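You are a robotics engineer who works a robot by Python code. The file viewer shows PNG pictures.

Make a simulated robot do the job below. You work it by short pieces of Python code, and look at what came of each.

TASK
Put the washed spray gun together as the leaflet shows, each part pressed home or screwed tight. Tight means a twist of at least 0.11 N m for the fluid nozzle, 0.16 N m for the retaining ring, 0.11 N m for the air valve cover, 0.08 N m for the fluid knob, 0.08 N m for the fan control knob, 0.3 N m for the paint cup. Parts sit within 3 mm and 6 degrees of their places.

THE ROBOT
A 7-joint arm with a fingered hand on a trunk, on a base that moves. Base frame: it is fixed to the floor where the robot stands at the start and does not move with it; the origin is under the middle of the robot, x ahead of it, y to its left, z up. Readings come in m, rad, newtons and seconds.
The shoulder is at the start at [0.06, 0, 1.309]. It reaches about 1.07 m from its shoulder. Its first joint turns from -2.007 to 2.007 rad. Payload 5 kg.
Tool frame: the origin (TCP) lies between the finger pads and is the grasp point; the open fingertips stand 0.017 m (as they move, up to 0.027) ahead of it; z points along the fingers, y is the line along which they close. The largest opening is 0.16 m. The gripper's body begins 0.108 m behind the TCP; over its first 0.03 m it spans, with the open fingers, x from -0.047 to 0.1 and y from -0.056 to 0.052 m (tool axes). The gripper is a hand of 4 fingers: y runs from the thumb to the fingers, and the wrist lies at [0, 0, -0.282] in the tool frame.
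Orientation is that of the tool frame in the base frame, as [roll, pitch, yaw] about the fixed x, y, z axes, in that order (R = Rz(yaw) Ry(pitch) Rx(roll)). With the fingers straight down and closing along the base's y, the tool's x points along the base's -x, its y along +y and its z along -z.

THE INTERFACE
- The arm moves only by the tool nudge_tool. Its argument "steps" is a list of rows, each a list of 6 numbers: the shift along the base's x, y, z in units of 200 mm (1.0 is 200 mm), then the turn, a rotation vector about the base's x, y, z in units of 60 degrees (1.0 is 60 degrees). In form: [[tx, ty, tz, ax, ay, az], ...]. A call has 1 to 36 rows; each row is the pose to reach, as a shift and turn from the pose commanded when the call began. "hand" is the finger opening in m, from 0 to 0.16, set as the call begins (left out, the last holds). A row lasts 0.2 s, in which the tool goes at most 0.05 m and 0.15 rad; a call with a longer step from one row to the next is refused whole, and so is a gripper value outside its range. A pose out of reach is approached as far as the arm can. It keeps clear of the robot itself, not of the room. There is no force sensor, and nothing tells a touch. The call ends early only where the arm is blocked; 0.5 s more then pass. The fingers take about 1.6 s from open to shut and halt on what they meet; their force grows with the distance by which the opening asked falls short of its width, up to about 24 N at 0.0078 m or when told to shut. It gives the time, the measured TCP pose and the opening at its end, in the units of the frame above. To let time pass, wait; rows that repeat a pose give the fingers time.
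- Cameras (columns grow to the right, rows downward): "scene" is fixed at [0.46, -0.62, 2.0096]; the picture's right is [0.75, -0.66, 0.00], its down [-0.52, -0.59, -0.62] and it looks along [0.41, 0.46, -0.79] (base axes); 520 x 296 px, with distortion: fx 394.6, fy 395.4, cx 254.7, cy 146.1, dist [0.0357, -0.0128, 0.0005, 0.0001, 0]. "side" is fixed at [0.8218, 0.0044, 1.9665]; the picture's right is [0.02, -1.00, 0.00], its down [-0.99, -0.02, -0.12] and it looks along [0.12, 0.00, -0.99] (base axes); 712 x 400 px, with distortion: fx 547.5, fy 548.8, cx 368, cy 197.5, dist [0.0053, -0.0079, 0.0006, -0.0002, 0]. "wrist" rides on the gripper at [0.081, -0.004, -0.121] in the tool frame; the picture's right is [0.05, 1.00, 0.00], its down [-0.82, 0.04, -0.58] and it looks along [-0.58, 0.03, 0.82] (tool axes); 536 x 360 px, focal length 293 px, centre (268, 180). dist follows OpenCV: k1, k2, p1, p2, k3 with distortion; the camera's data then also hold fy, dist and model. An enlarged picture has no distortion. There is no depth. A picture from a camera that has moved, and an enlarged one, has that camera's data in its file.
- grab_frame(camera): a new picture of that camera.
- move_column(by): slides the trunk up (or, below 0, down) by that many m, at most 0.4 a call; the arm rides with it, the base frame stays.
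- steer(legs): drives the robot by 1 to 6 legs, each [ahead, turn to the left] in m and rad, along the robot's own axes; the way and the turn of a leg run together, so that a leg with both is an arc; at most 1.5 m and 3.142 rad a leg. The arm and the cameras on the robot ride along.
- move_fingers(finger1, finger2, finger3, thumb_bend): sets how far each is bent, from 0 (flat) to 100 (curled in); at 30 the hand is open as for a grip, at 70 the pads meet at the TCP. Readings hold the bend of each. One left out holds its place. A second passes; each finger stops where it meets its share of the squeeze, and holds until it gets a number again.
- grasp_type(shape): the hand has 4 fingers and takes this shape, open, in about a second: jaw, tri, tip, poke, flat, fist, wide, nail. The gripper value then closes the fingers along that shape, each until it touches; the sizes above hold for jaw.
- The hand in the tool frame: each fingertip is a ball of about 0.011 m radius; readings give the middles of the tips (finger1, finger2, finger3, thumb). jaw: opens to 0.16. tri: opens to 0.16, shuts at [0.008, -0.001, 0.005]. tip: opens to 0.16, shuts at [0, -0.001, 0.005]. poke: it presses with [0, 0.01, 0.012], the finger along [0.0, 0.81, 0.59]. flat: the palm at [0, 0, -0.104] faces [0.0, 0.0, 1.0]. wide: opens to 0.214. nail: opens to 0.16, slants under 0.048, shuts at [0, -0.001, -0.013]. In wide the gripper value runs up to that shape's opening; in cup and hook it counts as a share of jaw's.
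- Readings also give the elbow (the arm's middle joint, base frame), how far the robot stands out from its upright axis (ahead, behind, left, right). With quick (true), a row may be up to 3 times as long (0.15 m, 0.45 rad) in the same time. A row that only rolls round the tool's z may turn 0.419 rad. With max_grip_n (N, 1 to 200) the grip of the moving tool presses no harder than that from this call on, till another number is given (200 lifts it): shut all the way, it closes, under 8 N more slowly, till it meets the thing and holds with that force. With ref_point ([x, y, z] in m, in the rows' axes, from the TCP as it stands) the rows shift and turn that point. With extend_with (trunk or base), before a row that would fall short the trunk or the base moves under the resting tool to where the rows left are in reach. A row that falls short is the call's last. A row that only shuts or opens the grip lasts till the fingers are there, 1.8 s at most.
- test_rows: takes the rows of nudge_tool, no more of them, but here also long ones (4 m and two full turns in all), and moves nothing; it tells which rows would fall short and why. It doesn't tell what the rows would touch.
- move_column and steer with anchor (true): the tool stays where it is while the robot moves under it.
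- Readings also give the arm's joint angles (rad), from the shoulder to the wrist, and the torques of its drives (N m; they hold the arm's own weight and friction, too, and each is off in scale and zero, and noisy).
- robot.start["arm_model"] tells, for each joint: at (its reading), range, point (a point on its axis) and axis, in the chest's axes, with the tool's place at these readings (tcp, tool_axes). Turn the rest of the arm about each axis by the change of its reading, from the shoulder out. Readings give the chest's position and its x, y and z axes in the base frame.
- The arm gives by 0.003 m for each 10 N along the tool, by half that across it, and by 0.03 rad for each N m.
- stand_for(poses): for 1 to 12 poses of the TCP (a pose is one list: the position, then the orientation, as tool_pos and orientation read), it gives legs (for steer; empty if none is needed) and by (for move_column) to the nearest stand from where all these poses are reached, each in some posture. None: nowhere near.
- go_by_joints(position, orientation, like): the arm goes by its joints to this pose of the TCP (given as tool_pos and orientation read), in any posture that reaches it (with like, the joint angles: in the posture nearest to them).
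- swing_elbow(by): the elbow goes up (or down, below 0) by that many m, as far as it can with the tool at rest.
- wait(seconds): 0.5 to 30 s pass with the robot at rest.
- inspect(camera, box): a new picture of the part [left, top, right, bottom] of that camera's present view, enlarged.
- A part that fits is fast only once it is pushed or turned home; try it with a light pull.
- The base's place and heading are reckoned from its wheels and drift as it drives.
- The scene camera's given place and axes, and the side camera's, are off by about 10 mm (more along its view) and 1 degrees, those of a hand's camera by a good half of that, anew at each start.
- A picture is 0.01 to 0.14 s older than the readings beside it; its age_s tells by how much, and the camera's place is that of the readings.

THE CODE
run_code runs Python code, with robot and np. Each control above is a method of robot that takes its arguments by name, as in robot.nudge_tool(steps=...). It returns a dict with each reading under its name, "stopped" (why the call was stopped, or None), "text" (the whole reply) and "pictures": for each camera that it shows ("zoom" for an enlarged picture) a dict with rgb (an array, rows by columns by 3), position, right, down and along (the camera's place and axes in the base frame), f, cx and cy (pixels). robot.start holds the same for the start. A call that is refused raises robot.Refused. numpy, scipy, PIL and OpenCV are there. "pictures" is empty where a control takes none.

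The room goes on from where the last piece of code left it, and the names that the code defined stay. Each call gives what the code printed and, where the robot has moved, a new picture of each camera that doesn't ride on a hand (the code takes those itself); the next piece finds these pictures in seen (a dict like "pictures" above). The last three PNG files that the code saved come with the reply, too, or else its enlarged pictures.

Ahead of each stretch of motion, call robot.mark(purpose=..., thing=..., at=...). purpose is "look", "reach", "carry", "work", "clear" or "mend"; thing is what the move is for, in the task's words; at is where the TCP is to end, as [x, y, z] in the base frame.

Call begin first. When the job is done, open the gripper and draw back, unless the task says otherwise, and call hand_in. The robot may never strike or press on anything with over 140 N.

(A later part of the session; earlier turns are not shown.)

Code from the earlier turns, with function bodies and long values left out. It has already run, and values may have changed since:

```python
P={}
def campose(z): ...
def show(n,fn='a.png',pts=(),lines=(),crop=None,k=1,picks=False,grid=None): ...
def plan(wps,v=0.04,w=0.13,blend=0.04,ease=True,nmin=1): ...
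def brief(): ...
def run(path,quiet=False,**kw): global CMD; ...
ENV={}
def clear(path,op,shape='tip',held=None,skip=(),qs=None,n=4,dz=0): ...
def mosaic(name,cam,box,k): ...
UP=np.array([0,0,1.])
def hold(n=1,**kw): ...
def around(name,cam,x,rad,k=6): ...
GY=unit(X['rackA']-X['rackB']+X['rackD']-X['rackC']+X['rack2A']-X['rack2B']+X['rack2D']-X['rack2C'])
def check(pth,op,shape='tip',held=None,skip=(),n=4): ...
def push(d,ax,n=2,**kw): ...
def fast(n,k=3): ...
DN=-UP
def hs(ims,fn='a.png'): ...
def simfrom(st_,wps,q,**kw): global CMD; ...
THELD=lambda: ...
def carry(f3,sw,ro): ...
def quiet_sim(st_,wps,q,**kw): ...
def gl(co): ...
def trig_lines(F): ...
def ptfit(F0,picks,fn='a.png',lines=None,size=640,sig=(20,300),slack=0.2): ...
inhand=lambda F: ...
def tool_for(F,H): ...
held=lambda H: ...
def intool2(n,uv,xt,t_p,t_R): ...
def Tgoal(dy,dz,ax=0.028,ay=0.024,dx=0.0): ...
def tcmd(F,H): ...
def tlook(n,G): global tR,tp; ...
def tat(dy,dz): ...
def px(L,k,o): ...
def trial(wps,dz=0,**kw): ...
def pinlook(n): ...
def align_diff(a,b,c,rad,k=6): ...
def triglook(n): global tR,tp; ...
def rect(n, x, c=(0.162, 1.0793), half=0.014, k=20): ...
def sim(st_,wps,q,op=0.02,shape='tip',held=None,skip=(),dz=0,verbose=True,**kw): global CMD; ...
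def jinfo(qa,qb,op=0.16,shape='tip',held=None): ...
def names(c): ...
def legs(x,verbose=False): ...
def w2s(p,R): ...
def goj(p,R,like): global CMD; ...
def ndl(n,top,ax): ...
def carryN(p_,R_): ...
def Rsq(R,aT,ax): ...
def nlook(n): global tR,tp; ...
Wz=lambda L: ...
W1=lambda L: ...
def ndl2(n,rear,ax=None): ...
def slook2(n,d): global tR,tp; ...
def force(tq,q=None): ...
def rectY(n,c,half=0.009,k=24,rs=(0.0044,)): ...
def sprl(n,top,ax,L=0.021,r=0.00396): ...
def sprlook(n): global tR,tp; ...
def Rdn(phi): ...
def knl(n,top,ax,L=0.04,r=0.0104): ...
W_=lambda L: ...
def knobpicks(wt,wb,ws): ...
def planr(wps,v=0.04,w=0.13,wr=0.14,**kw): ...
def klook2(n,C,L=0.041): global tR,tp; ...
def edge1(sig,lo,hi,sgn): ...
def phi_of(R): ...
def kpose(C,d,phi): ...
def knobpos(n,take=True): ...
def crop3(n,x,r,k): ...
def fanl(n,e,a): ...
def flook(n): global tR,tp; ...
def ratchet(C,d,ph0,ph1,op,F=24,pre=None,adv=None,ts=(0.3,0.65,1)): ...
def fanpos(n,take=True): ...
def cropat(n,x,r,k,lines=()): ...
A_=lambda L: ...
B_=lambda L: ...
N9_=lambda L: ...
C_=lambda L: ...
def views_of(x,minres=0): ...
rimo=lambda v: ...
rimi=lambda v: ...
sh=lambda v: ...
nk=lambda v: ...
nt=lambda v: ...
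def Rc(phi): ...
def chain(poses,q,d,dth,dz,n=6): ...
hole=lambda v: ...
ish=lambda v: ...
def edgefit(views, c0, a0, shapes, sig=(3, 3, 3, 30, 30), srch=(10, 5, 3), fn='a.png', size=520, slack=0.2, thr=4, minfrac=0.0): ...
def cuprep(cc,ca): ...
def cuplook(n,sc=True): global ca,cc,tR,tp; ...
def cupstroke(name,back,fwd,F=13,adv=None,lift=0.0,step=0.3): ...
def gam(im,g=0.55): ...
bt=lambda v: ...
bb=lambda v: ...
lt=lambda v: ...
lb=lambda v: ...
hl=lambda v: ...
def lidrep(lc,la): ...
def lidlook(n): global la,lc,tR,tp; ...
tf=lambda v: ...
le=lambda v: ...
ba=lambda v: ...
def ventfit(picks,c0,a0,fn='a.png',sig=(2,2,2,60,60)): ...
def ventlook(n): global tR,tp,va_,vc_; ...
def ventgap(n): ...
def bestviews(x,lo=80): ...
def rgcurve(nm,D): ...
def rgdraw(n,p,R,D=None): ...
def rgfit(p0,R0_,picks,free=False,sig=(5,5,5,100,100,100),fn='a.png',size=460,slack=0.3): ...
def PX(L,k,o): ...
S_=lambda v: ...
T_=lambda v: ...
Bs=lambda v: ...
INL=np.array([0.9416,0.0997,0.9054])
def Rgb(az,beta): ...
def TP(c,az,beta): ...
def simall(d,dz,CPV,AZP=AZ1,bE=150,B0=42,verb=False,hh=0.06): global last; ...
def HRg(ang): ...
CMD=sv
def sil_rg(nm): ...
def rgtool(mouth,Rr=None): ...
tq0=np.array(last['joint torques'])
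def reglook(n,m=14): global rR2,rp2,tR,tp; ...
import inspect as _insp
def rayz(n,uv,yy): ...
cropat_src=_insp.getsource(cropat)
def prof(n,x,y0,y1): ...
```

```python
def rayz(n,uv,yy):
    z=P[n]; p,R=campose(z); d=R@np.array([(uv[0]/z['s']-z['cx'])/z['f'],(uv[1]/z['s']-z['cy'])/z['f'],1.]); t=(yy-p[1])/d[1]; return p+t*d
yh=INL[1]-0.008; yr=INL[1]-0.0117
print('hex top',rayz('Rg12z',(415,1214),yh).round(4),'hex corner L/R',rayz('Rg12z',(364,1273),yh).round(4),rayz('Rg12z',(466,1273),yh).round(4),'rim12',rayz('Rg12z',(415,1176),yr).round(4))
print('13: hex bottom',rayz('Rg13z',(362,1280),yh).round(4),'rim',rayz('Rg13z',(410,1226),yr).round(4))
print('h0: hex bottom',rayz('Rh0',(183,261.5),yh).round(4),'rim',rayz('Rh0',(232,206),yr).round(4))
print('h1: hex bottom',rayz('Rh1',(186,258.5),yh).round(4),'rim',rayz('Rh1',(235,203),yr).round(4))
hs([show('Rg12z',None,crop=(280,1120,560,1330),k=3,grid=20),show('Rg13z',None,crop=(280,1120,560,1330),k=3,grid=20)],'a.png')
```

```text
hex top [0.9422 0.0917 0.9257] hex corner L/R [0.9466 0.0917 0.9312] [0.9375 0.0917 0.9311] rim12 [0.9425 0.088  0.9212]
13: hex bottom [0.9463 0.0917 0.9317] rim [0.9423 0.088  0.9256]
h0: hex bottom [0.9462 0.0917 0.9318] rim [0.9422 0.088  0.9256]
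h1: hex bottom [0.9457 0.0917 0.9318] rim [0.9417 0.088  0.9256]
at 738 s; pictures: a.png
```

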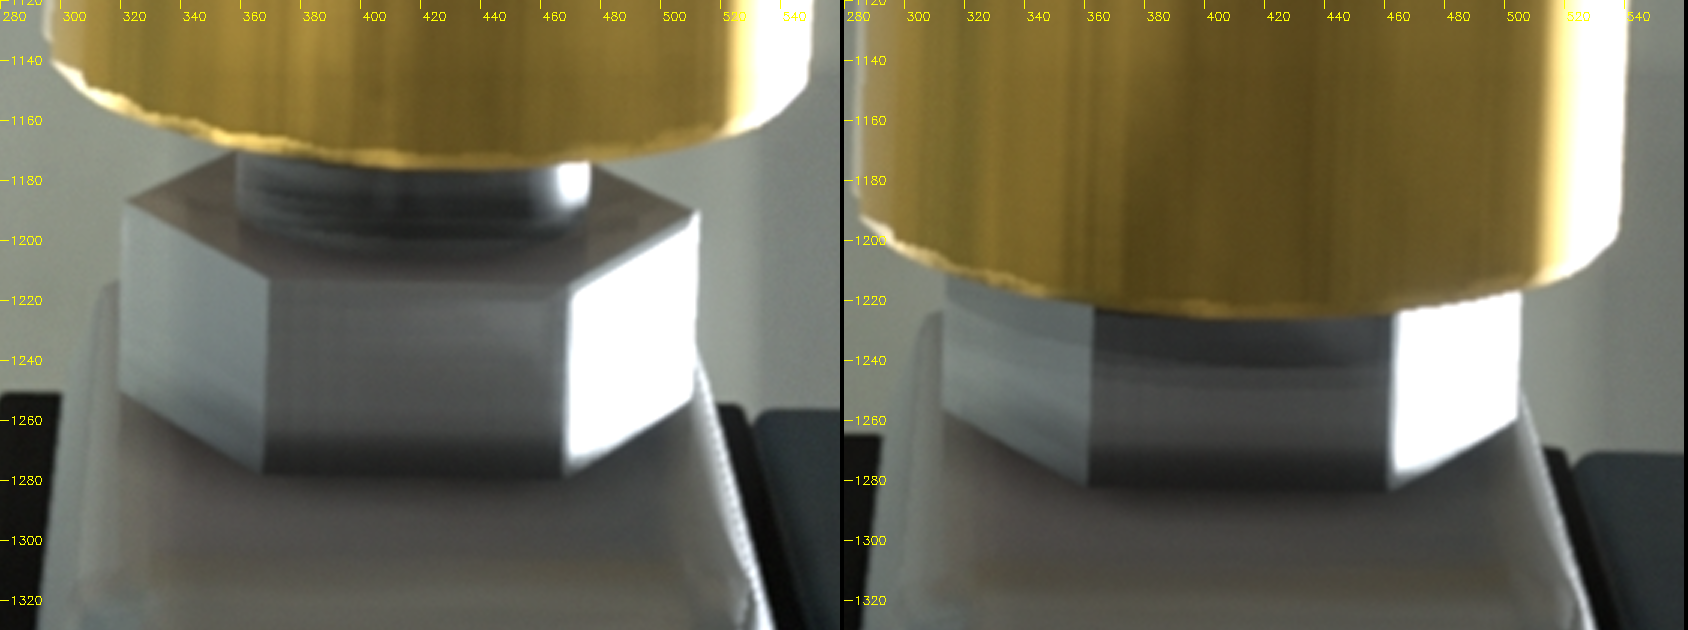

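```python
r=push(1.6,UP,n=2)
print('press',force(np.array(last['joint torques'])-tq0)[0])
around('Rh2','wrist',INL+UP*0.02,[0.022,0.016],6)
r=push(4.5,DN,n=3)
print('ease',force(np.array(last['joint torques'])-tq0))
around('Rh3','wrist',INL+UP*0.02,[0.022,0.016],6)
hs([show('Rh2',None,k=1.5,grid=50),show('Rh3',None,k=1.5,grid=50)],'a.png')
```

```text
t 738.9 stop None pos [0.943, 0.0889, 0.8885] dev mm [-0.3 -2.  -4.8] mrad [-4.1 -4.9 -0.4] open 0.0485 q [0.113, 1.398, -0.389, 1.251, 0.721, 1.841, 1.405] cz 1.3062
press [-5.9  2.2 16.8]
t 739.8 stop None pos [0.943, 0.0889, 0.8879] dev mm [-0.3 -2.  -0.9] mrad [-2.1 -8.4 -4.4] open 0.0485 q [0.115, 1.403, -0.387, 1.246, 0.723, 1.845, 1.403] cz 1.3065
ease (array([-4.1,  0.8,  3.4]), array([-0.06,  0.02, -0.05, -0.16, -0.19,  0.05,  0.06]))
at 740 s; pictures: scene, side, a.png
```

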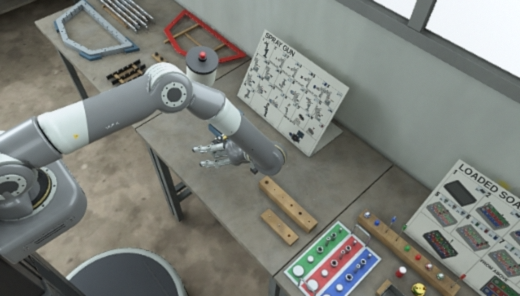

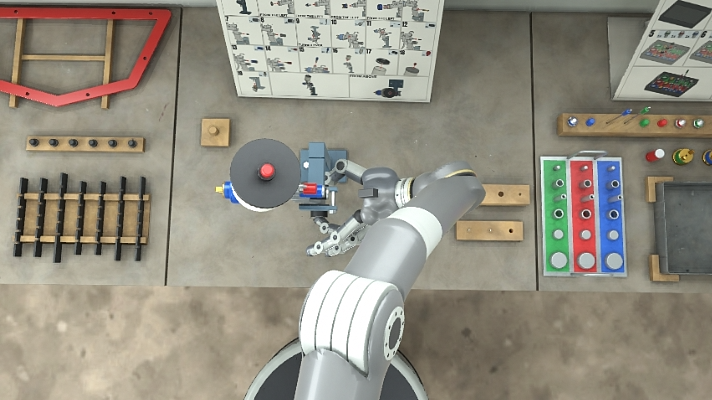

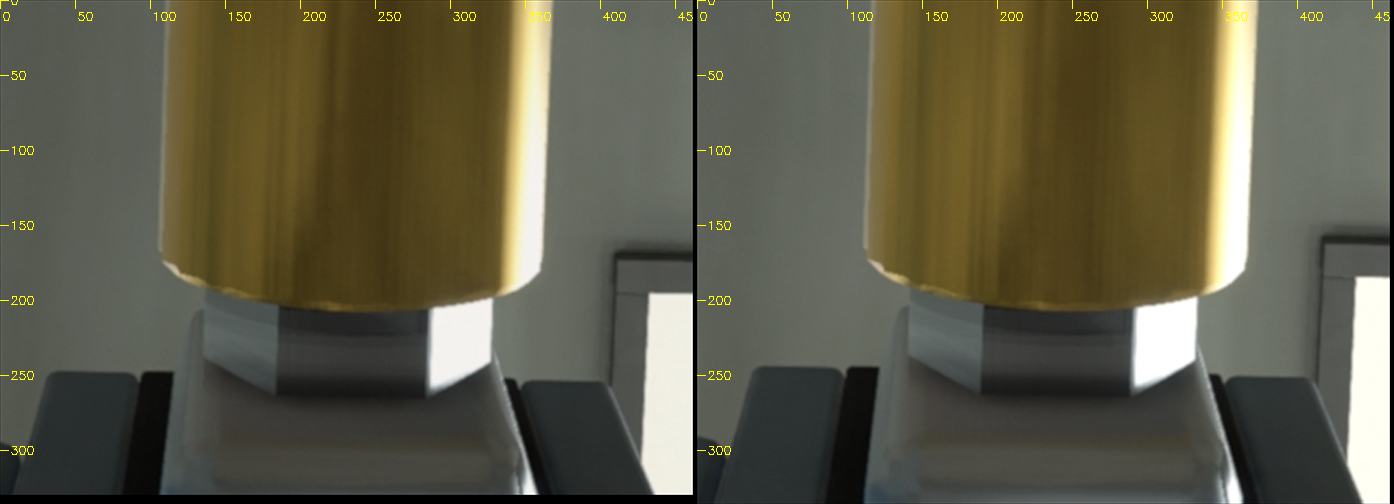

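```python
r=push(2.4,DN,n=2)
print('pull',force(np.array(last['joint torques'])-tq0))
around('Rh4','wrist',INL+UP*0.02,[0.022,0.016],6)
hs([show('Rh3',None,k=1.5,grid=50),show('Rh4',None,k=1.5,grid=50)],'a.png')
```

```text
t 740.4 stop None pos [0.9432, 0.0889, 0.8876] dev mm [-0.1 -2.   1.2] mrad [ 1.9 -7.3 -2.7] open 0.0485 q [0.117, 1.407, -0.386, 1.239, 0.721, 1.847, 1.405] cz 1.3059
pull (array([-1.8,  1.9, -2.7]), array([-0.62, -0.24, -0.59,  0.08, -0.07, -0.3 ,  0.05]))
at 740 s; pictures: scene, side, a.png
```

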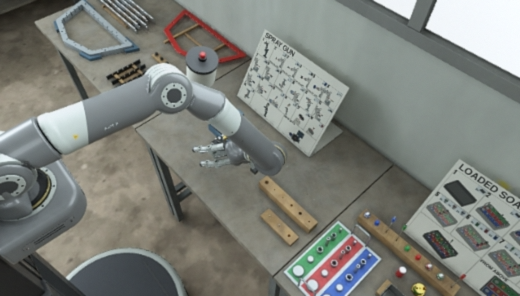

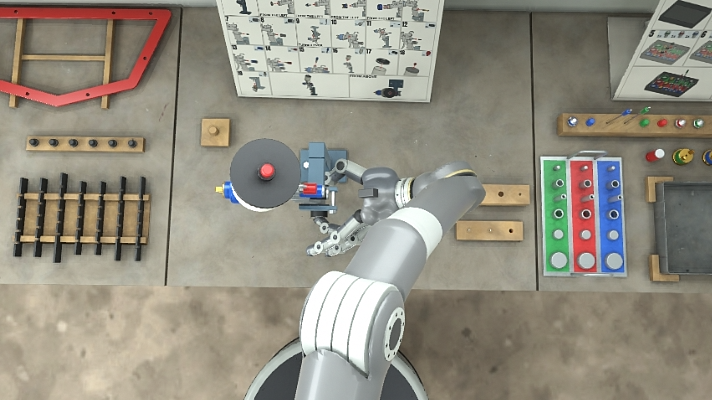

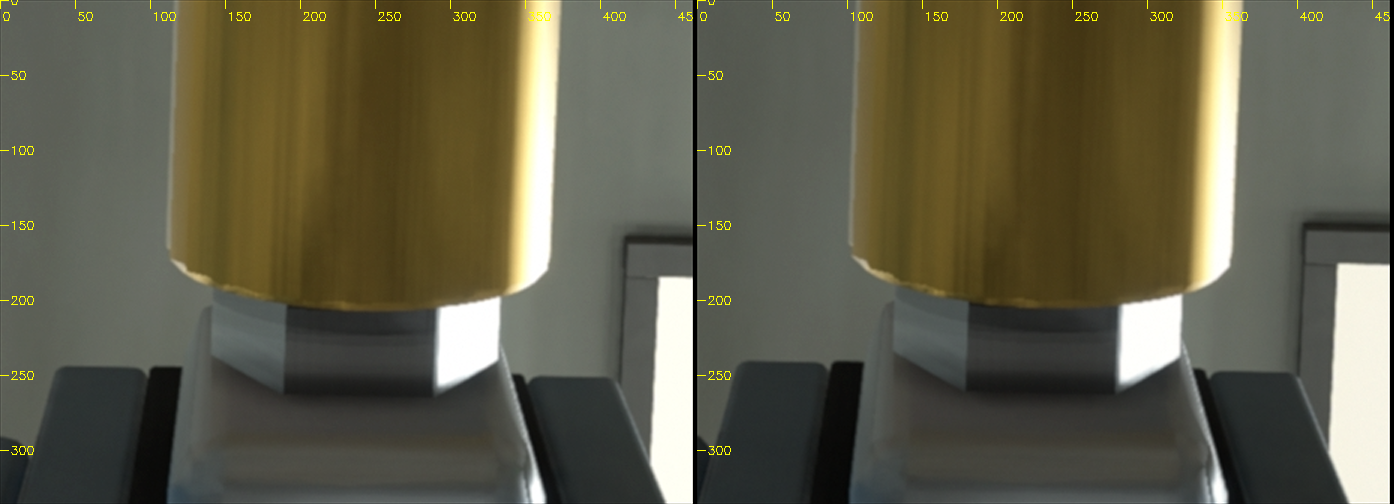

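```python
r=push(1.2,DN,n=1)
print('pull',force(np.array(last['joint torques'])-tq0))
around('Rh5','wrist',INL+UP*0.02,[0.022,0.016],6)
hs([show('Rh4',None,k=1.5,grid=50),show('Rh5',None,k=1.5,grid=50)],'a.png')
```

```text
t 740.7 stop None pos [0.9427, 0.0896, 0.8885] dev mm [-0.6 -1.3  3.3] mrad [ 0.9 -8.9 -1.3] open 0.0485 q [0.117, 1.408, -0.386, 1.237, 0.721, 1.847, 1.405] cz 1.3058
pull (array([-1.3,  1.7, -6.7]), array([-0.12,  0.03, -0.17, -0.04,  0.02,  0.12,  0.04]))
at 741 s; pictures: scene, side, a.png
```

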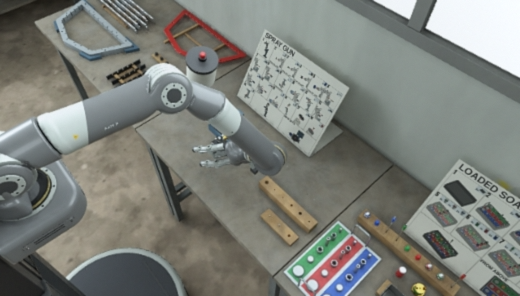

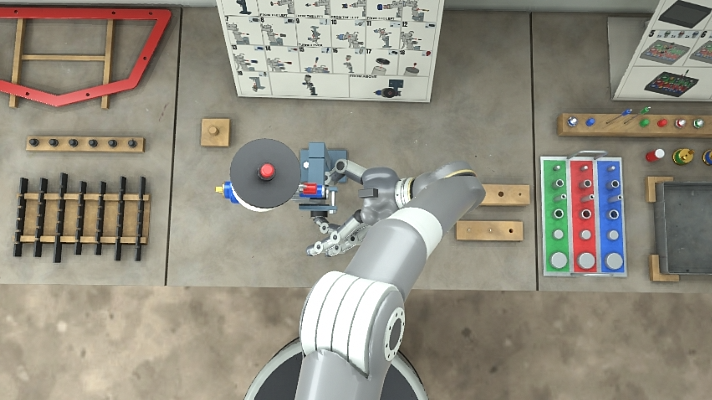

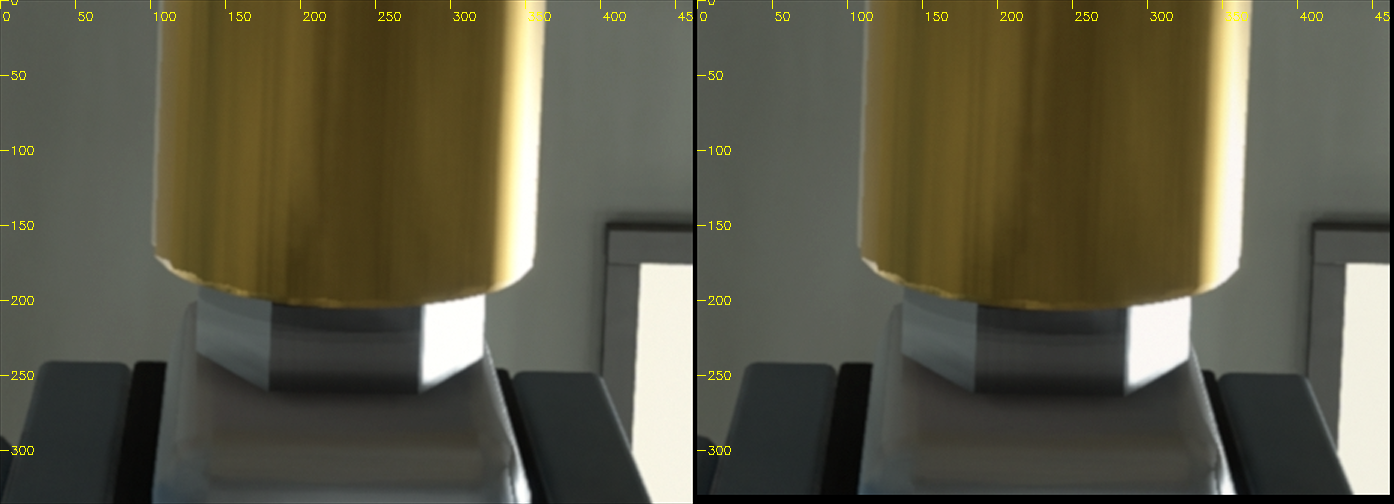

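```python
print(list(ENV.keys()) if isinstance(ENV,dict) else ENV)
print(brief() if True else '')
print(last['elbow'], last['stands out'], last['trunk travel left (down, up)'])
```

```text
['table', 'post', 'beam', 'clamp', 'clampbolt', 'plate', 'handle', 'handle2', 'inlet', 'barrel', 'head', 'fanb', 'hook', 'cupport', 'lowb', 'rack', 'rack2', 'tray', 'bench2', 'leaflet', 'wall', 'nozzle_in', 'aircap_in', 'ring_in', 'cover_in', 'trig_in', 'trig_in2', 'pin_in', 'fluid_in', 'fan_in', 'cupblock', 'peg', 'cup_in', 'trayposts', 'traytall', 'traybig']
t 740.7 stop None pos [0.9427, 0.0896, 0.8885] dev mm [-0.6 -1.3  3.3] mrad [ 0.9 -8.9 -1.3] open 0.0485 q [0.117, 1.408, -0.386, 1.237, 0.721, 1.847, 1.405] cz 1.3058
None
[0.7555, 0.0136, 1.3312] [0.719, 0.302, 0.345, 0.345] [-0.918, 0.072]
at 741 s; pictures: none, as the robot has not moved
```

```python
pc,Rc=CMD[0]+UP*0.0022,CMD[1]
w1=pc-GY*0.055+np.array([-0.006,0,0.004])
w2=pc-GY*0.10+np.array([-0.045,0,0.05])
w3=pc-GY*0.15+np.array([-0.09,0,0.15])
save_=[CMD[0].copy(),CMD[1].copy()]
pthA=plan([(pc,Rc),(w1,Rc)],v=0.02)
check(pthA,0.072,'tip')
pthAll=plan([(pc,Rc),(w1,Rc),(w2,Rc),(w3,Rc)],v=0.03,blend=0.03)
check(pthAll,0.072,'tip')
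for i,(p,R) in enumerate(pthAll): print(i,p.round(3))
```

```text
5 every row is in reach ik 0.0 minmargin [1.75 1.27 2.17 1.12 2.16 0.93 1.59] qend [ 0.2   1.43 -0.4   1.15  0.62  1.93  1.38]
   [('post', 'thumb', 0, 12), ('clamp', 'f2', 0, 27), ('clampbolt', 'f3', 0, 27), ('beam', 'thumb', 0, 28)]
10 every row is in reach ik 0.0001 minmargin [1.61 1.28 2.13 1.11 2.17 0.77 1.6 ] qend [ 0.34  1.09 -0.43  1.46  0.29  2.09  1.2 ]
   [('post', 'thumb', 0, 15), ('rack', 'cam', 1, 29), ('clamp', 'f2', 0, 29), ('clampbolt', 'f2', 0, 30)]
0 [0.941 0.083 0.888]
1 [0.938 0.054 0.89 ]
2 [0.928 0.03  0.902]
3 [0.913 0.013 0.92 ]
4 [ 0.898 -0.004  0.939]
5 [ 0.887 -0.017  0.963]
6 [ 0.876 -0.029  0.988]
7 [ 0.865 -0.041  1.012]
8 [ 0.857 -0.05   1.03 ]
9 [ 0.854 -0.054  1.037]
at 741 s; pictures: scene, side
```

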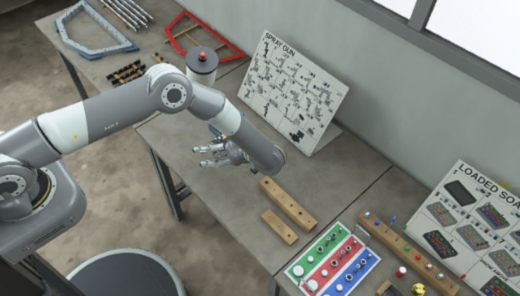

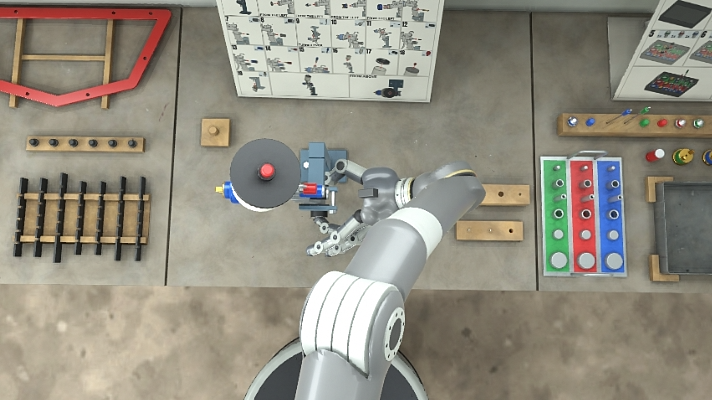

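```python
robot.mark(purpose='clear', thing='air regulator', at=[float(v) for v in w1])
run([(pc,Rc)])
hold(2,hand=0.072)
print(last['opening'], force(np.array(last['joint torques'])-tq0)[0])
assert last['opening']>0.064
run(plan([(pc,Rc),(w1,Rc)],v=0.02))
around('Rz1','wrist',INL-UP*0.02,[0.05,0.07],5)
show('Rz1','a.png',k=1.0,grid=50)
fast('Rz1f')
```

```text
t 741.1 stop None pos [0.9427, 0.0894, 0.8887] dev mm [-0.6 -1.5  1.3] mrad [ 1.9 -7.3 -2.7] open 0.0485 q [0.119, 1.408, -0.386, 1.237, 0.719, 1.848, 1.405] cz 1.3058
t 742.6 stop None pos [0.9412, 0.0892, 0.887] dev mm [-2.1 -1.7 -0.4] mrad [-1.1 -4.3  0.4] open 0.0717 q [0.115, 1.408, -0.387, 1.237, 0.719, 1.847, 1.407] cz 1.3057
0.0717 [-0.3 -0.2 -0.3]
t 744.1 stop None pos [0.9354, 0.0353, 0.8897] dev mm [-1.8 -0.7 -1.7] mrad [-0.1 -4.8 -0.4] open 0.0717 q [0.206, 1.429, -0.396, 1.169, 0.623, 1.916, 1.374] cz 1.3058
at 744 s; pictures: scene, side, a.png, z.png
```

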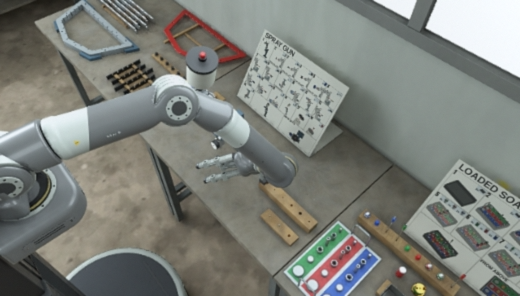

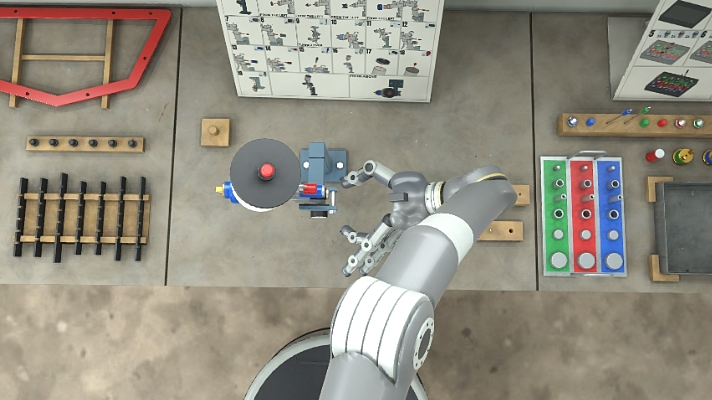

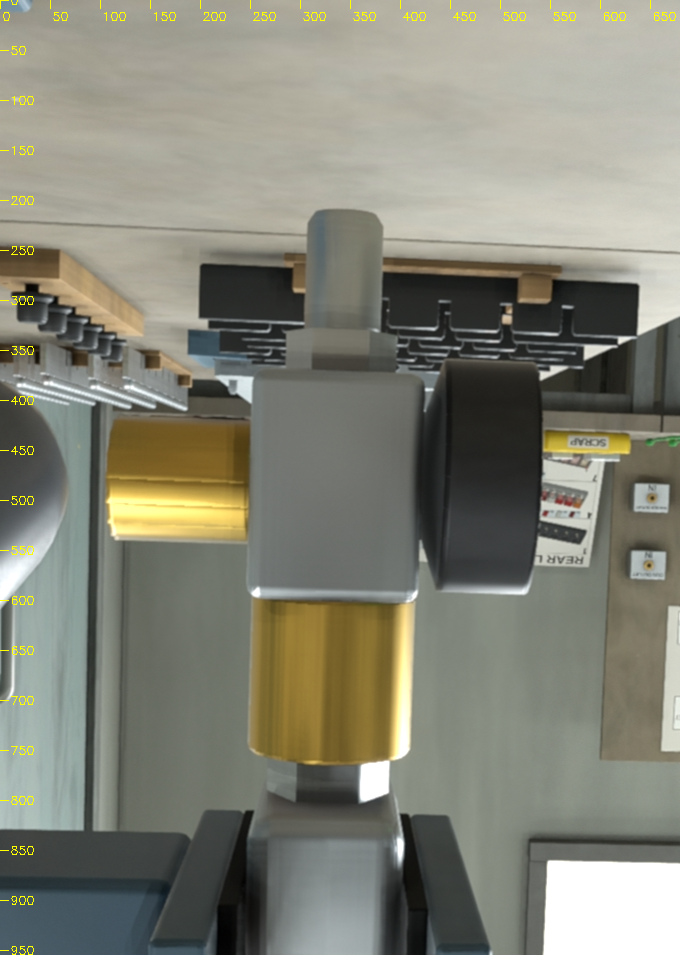

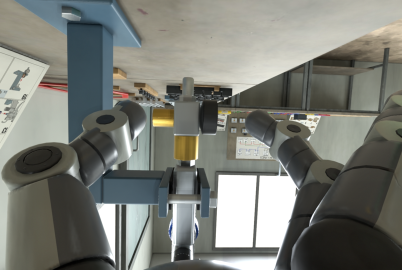

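```python
pthB=plan([(w2,Rc),(w3,Rc)],v=0.035,blend=0.03)
ok=check(pthB,0.16,'tip',n=6)
c_=clear(pthB,0.16,'tip',n=1)
assert ok and c_[0][3]>15
robot.mark(purpose='clear', thing='spray gun', at=[float(v) for v in w3])
run(pthB,hand=0.16)
print(last['opening'])
around('F1','scene',np.array([0.9416,0.13,1.04]),[0.17,0.21],6)
around('F2','side',np.array([0.9416,0.12,1.06]),[0.14,0.10],6)
show('F1','a.png',k=1.4,grid=100); show('F2','b.png',k=1.3,grid=100)
fast('F3')
```

```text
8 every row is in reach ik 0.0001 minmargin [1.61 1.3  2.14 1.11 2.27 0.77 1.64] qend [ 0.35  1.09 -0.43  1.46  0.29  2.09  1.2 ]
   [('post', 'thumb', 0, 34), ('rack', 'cam', 0, 41), ('clamp', 'thumb', 2, 50), ('beam', 'thumb', 0, 51), ('table', 'f1', 0, 69), ('plate', 'thumb', 0, 74)]
t 746.2 stop None pos [0.8531, -0.0605, 1.0387] dev mm [ 0.2 -2.2  1.3] mrad [-3.2 -3.8 -0.7] open 0.1593 q [0.351, 1.082, -0.424, 1.468, 0.297, 2.075, 1.201] cz 1.3057
0.1593
at 746 s; pictures: scene, side, a.png, b.png, z.png
```

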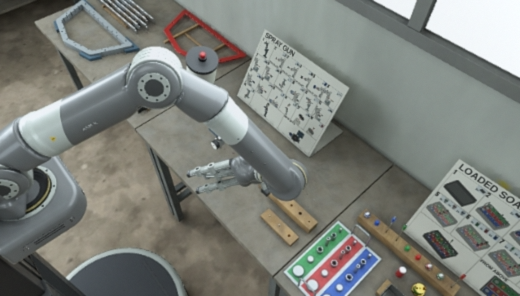

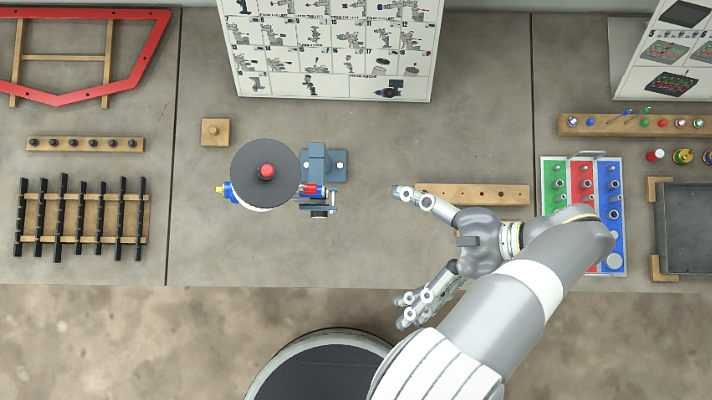

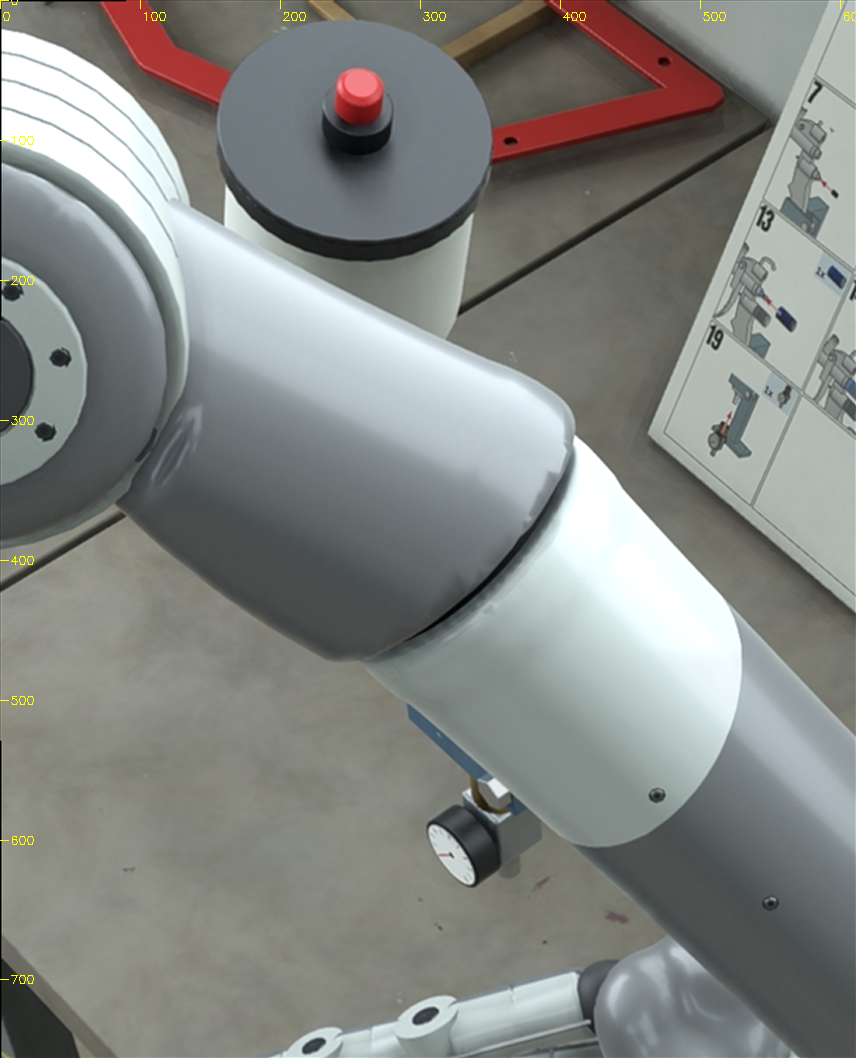

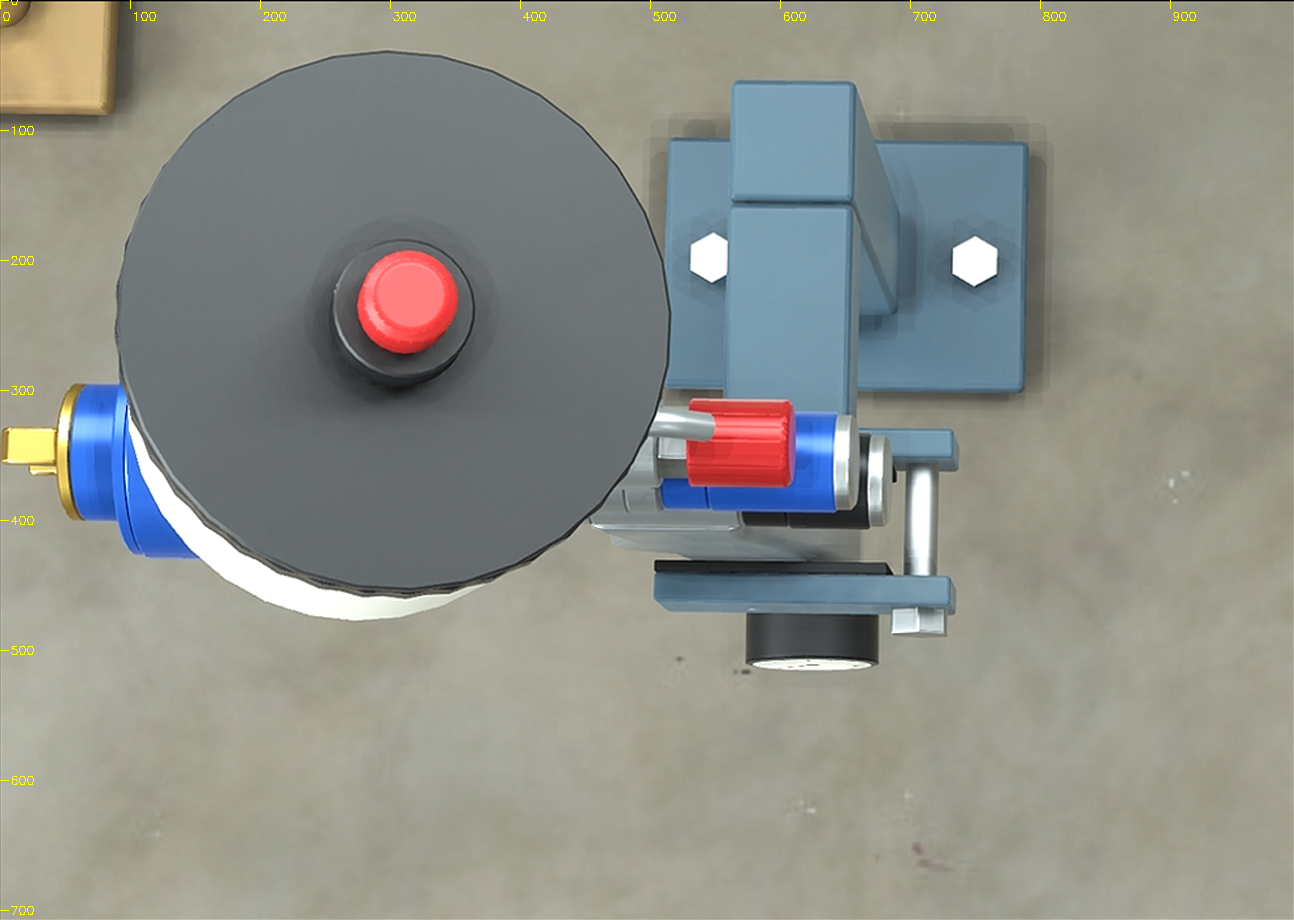

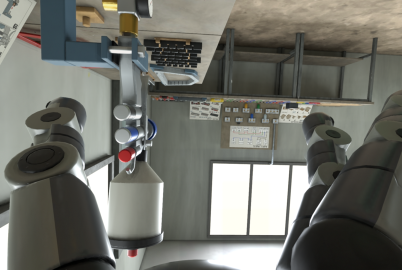

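```python
mosaic('F4','wrist',[115,0,235,350],5)
im=P['F4']['rgb'][::-1,::-1]
from PIL import Image
Image.fromarray(np.ascontiguousarray(im)).resize((int(im.shape[1]*0.8),int(im.shape[0]*0.8)),Image.LANCZOS).save('a.png')
mosaic('F5','side',[215,0,450,105],6); show('F5','b.png',k=1.3,grid=200)
mosaic('F6','scene',[235,165,330,255],6); show('F6','c.png',k=1.5,grid=200)
```

```text
at 746 s; pictures: a.png, b.png, c.png
```

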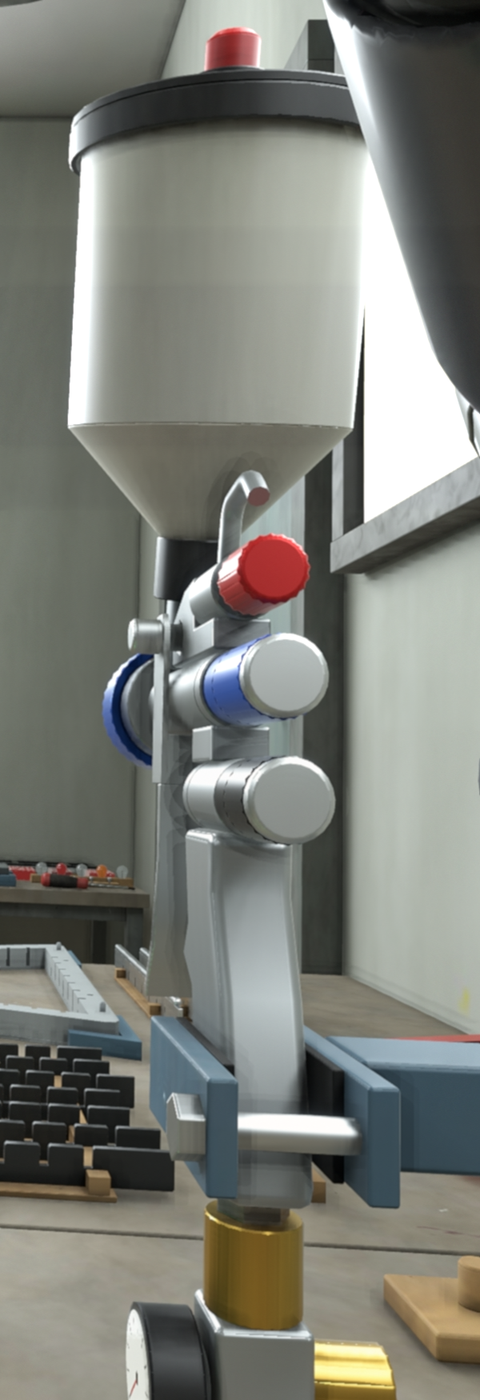

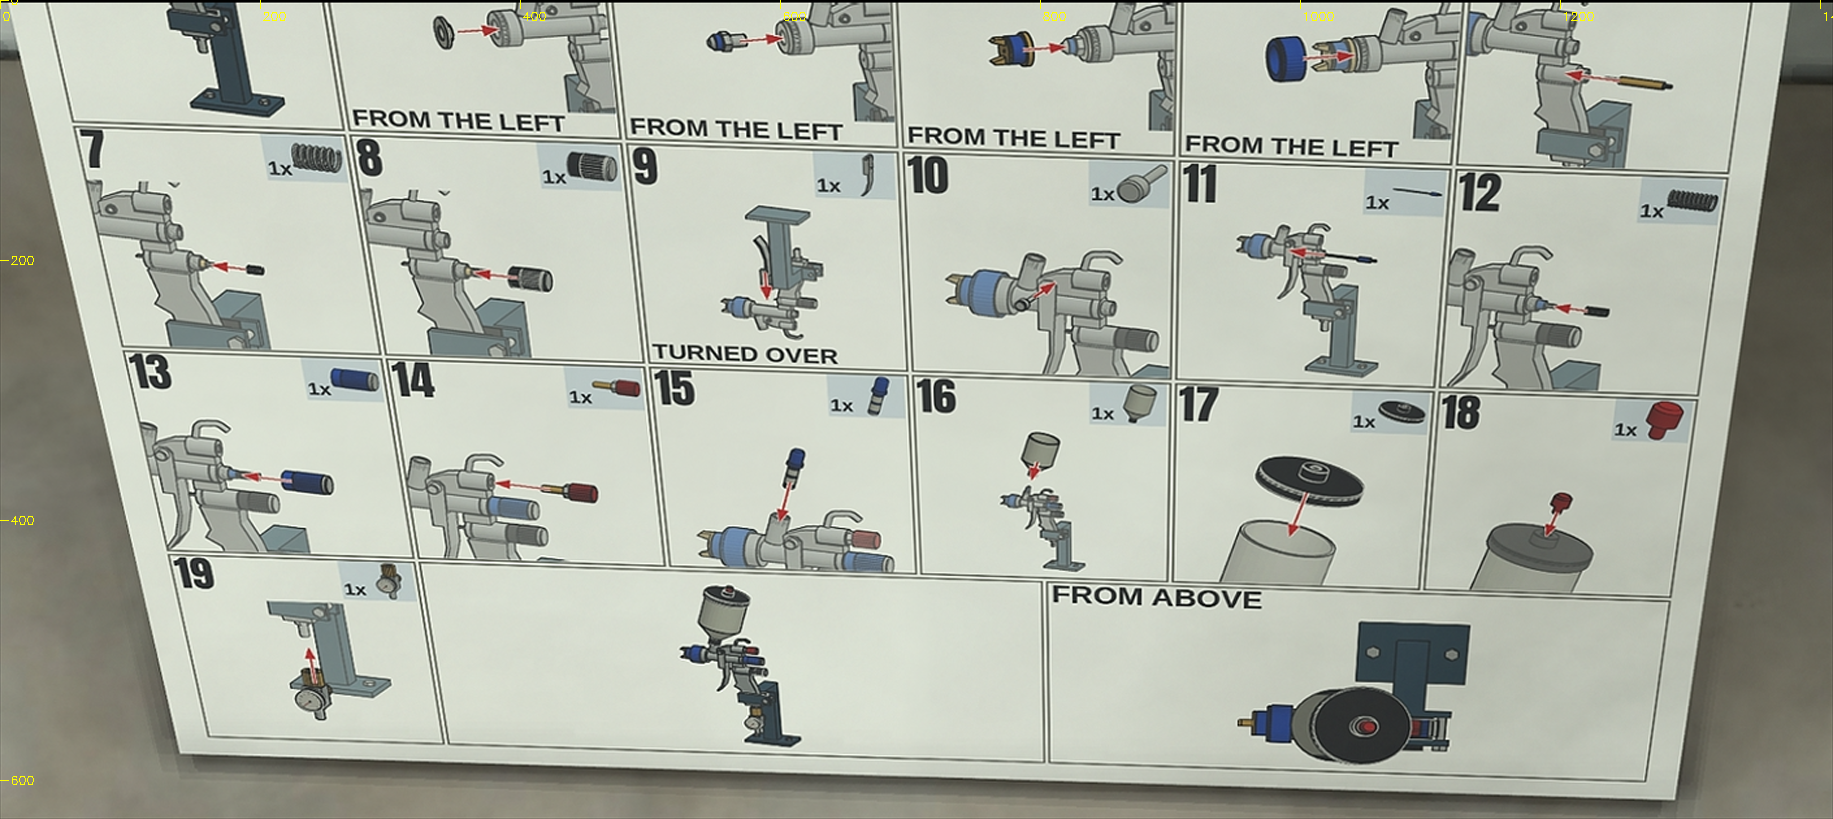

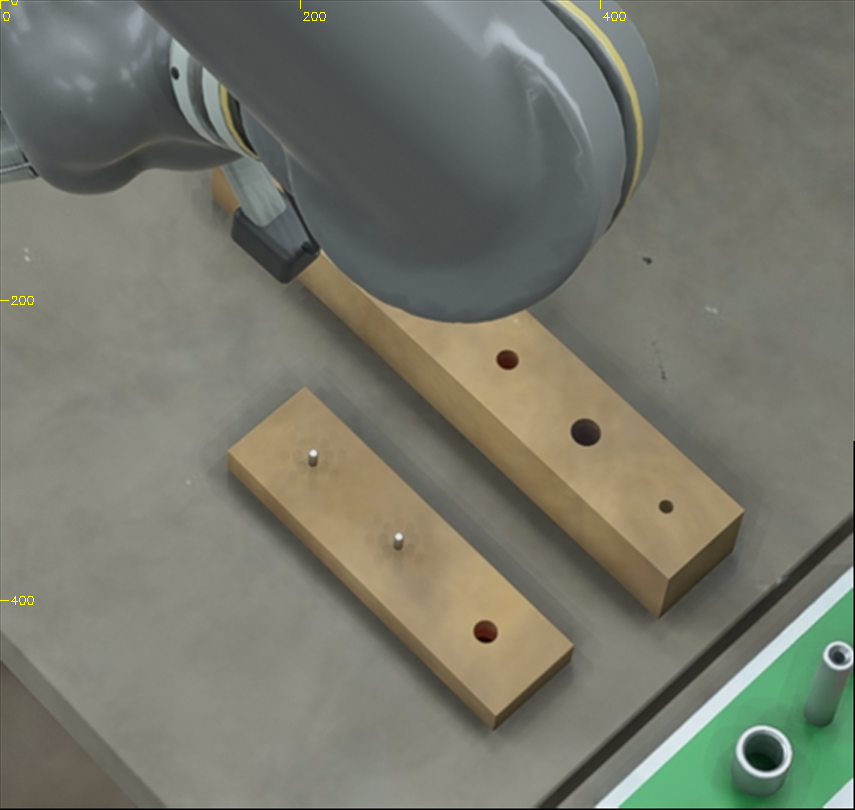

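```python
mosaic('F7','wrist',[150,130,220,230],6)
im=P['F7']['rgb'][::-1,::-1]
Image.fromarray(np.ascontiguousarray(im)).resize((int(im.shape[1]*2),int(im.shape[0]*2)),Image.LANCZOS).save('a.png')
print(last['opening'], last['tool_pos'], ENV['pin_in'])
```

```text
0.1593 [0.8531, -0.0605, 1.0387] ('c', array([0.9185, 0.1619, 1.079 ]), array([0.927 , 0.1619, 1.079 ]), 0.0058)
at 746 s; pictures: a.png
```

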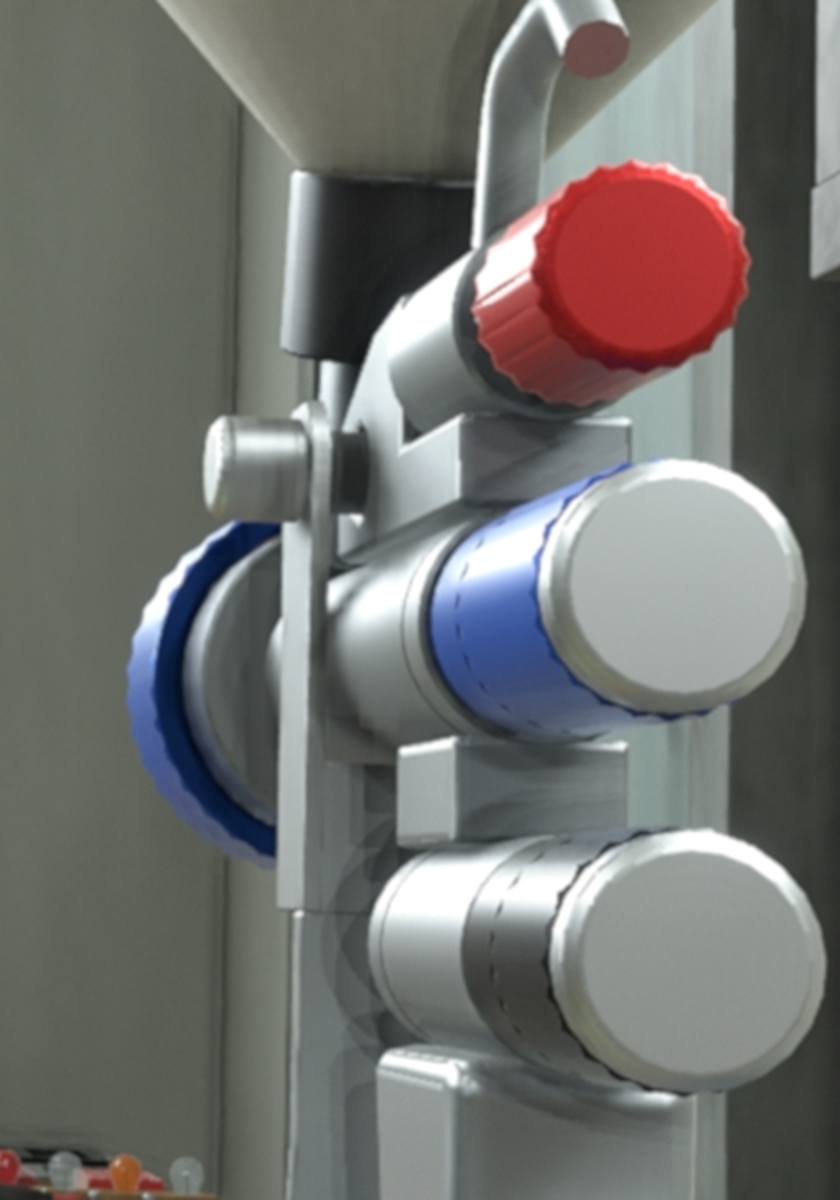

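Request:
hand_in()

```text
Handed in.
```

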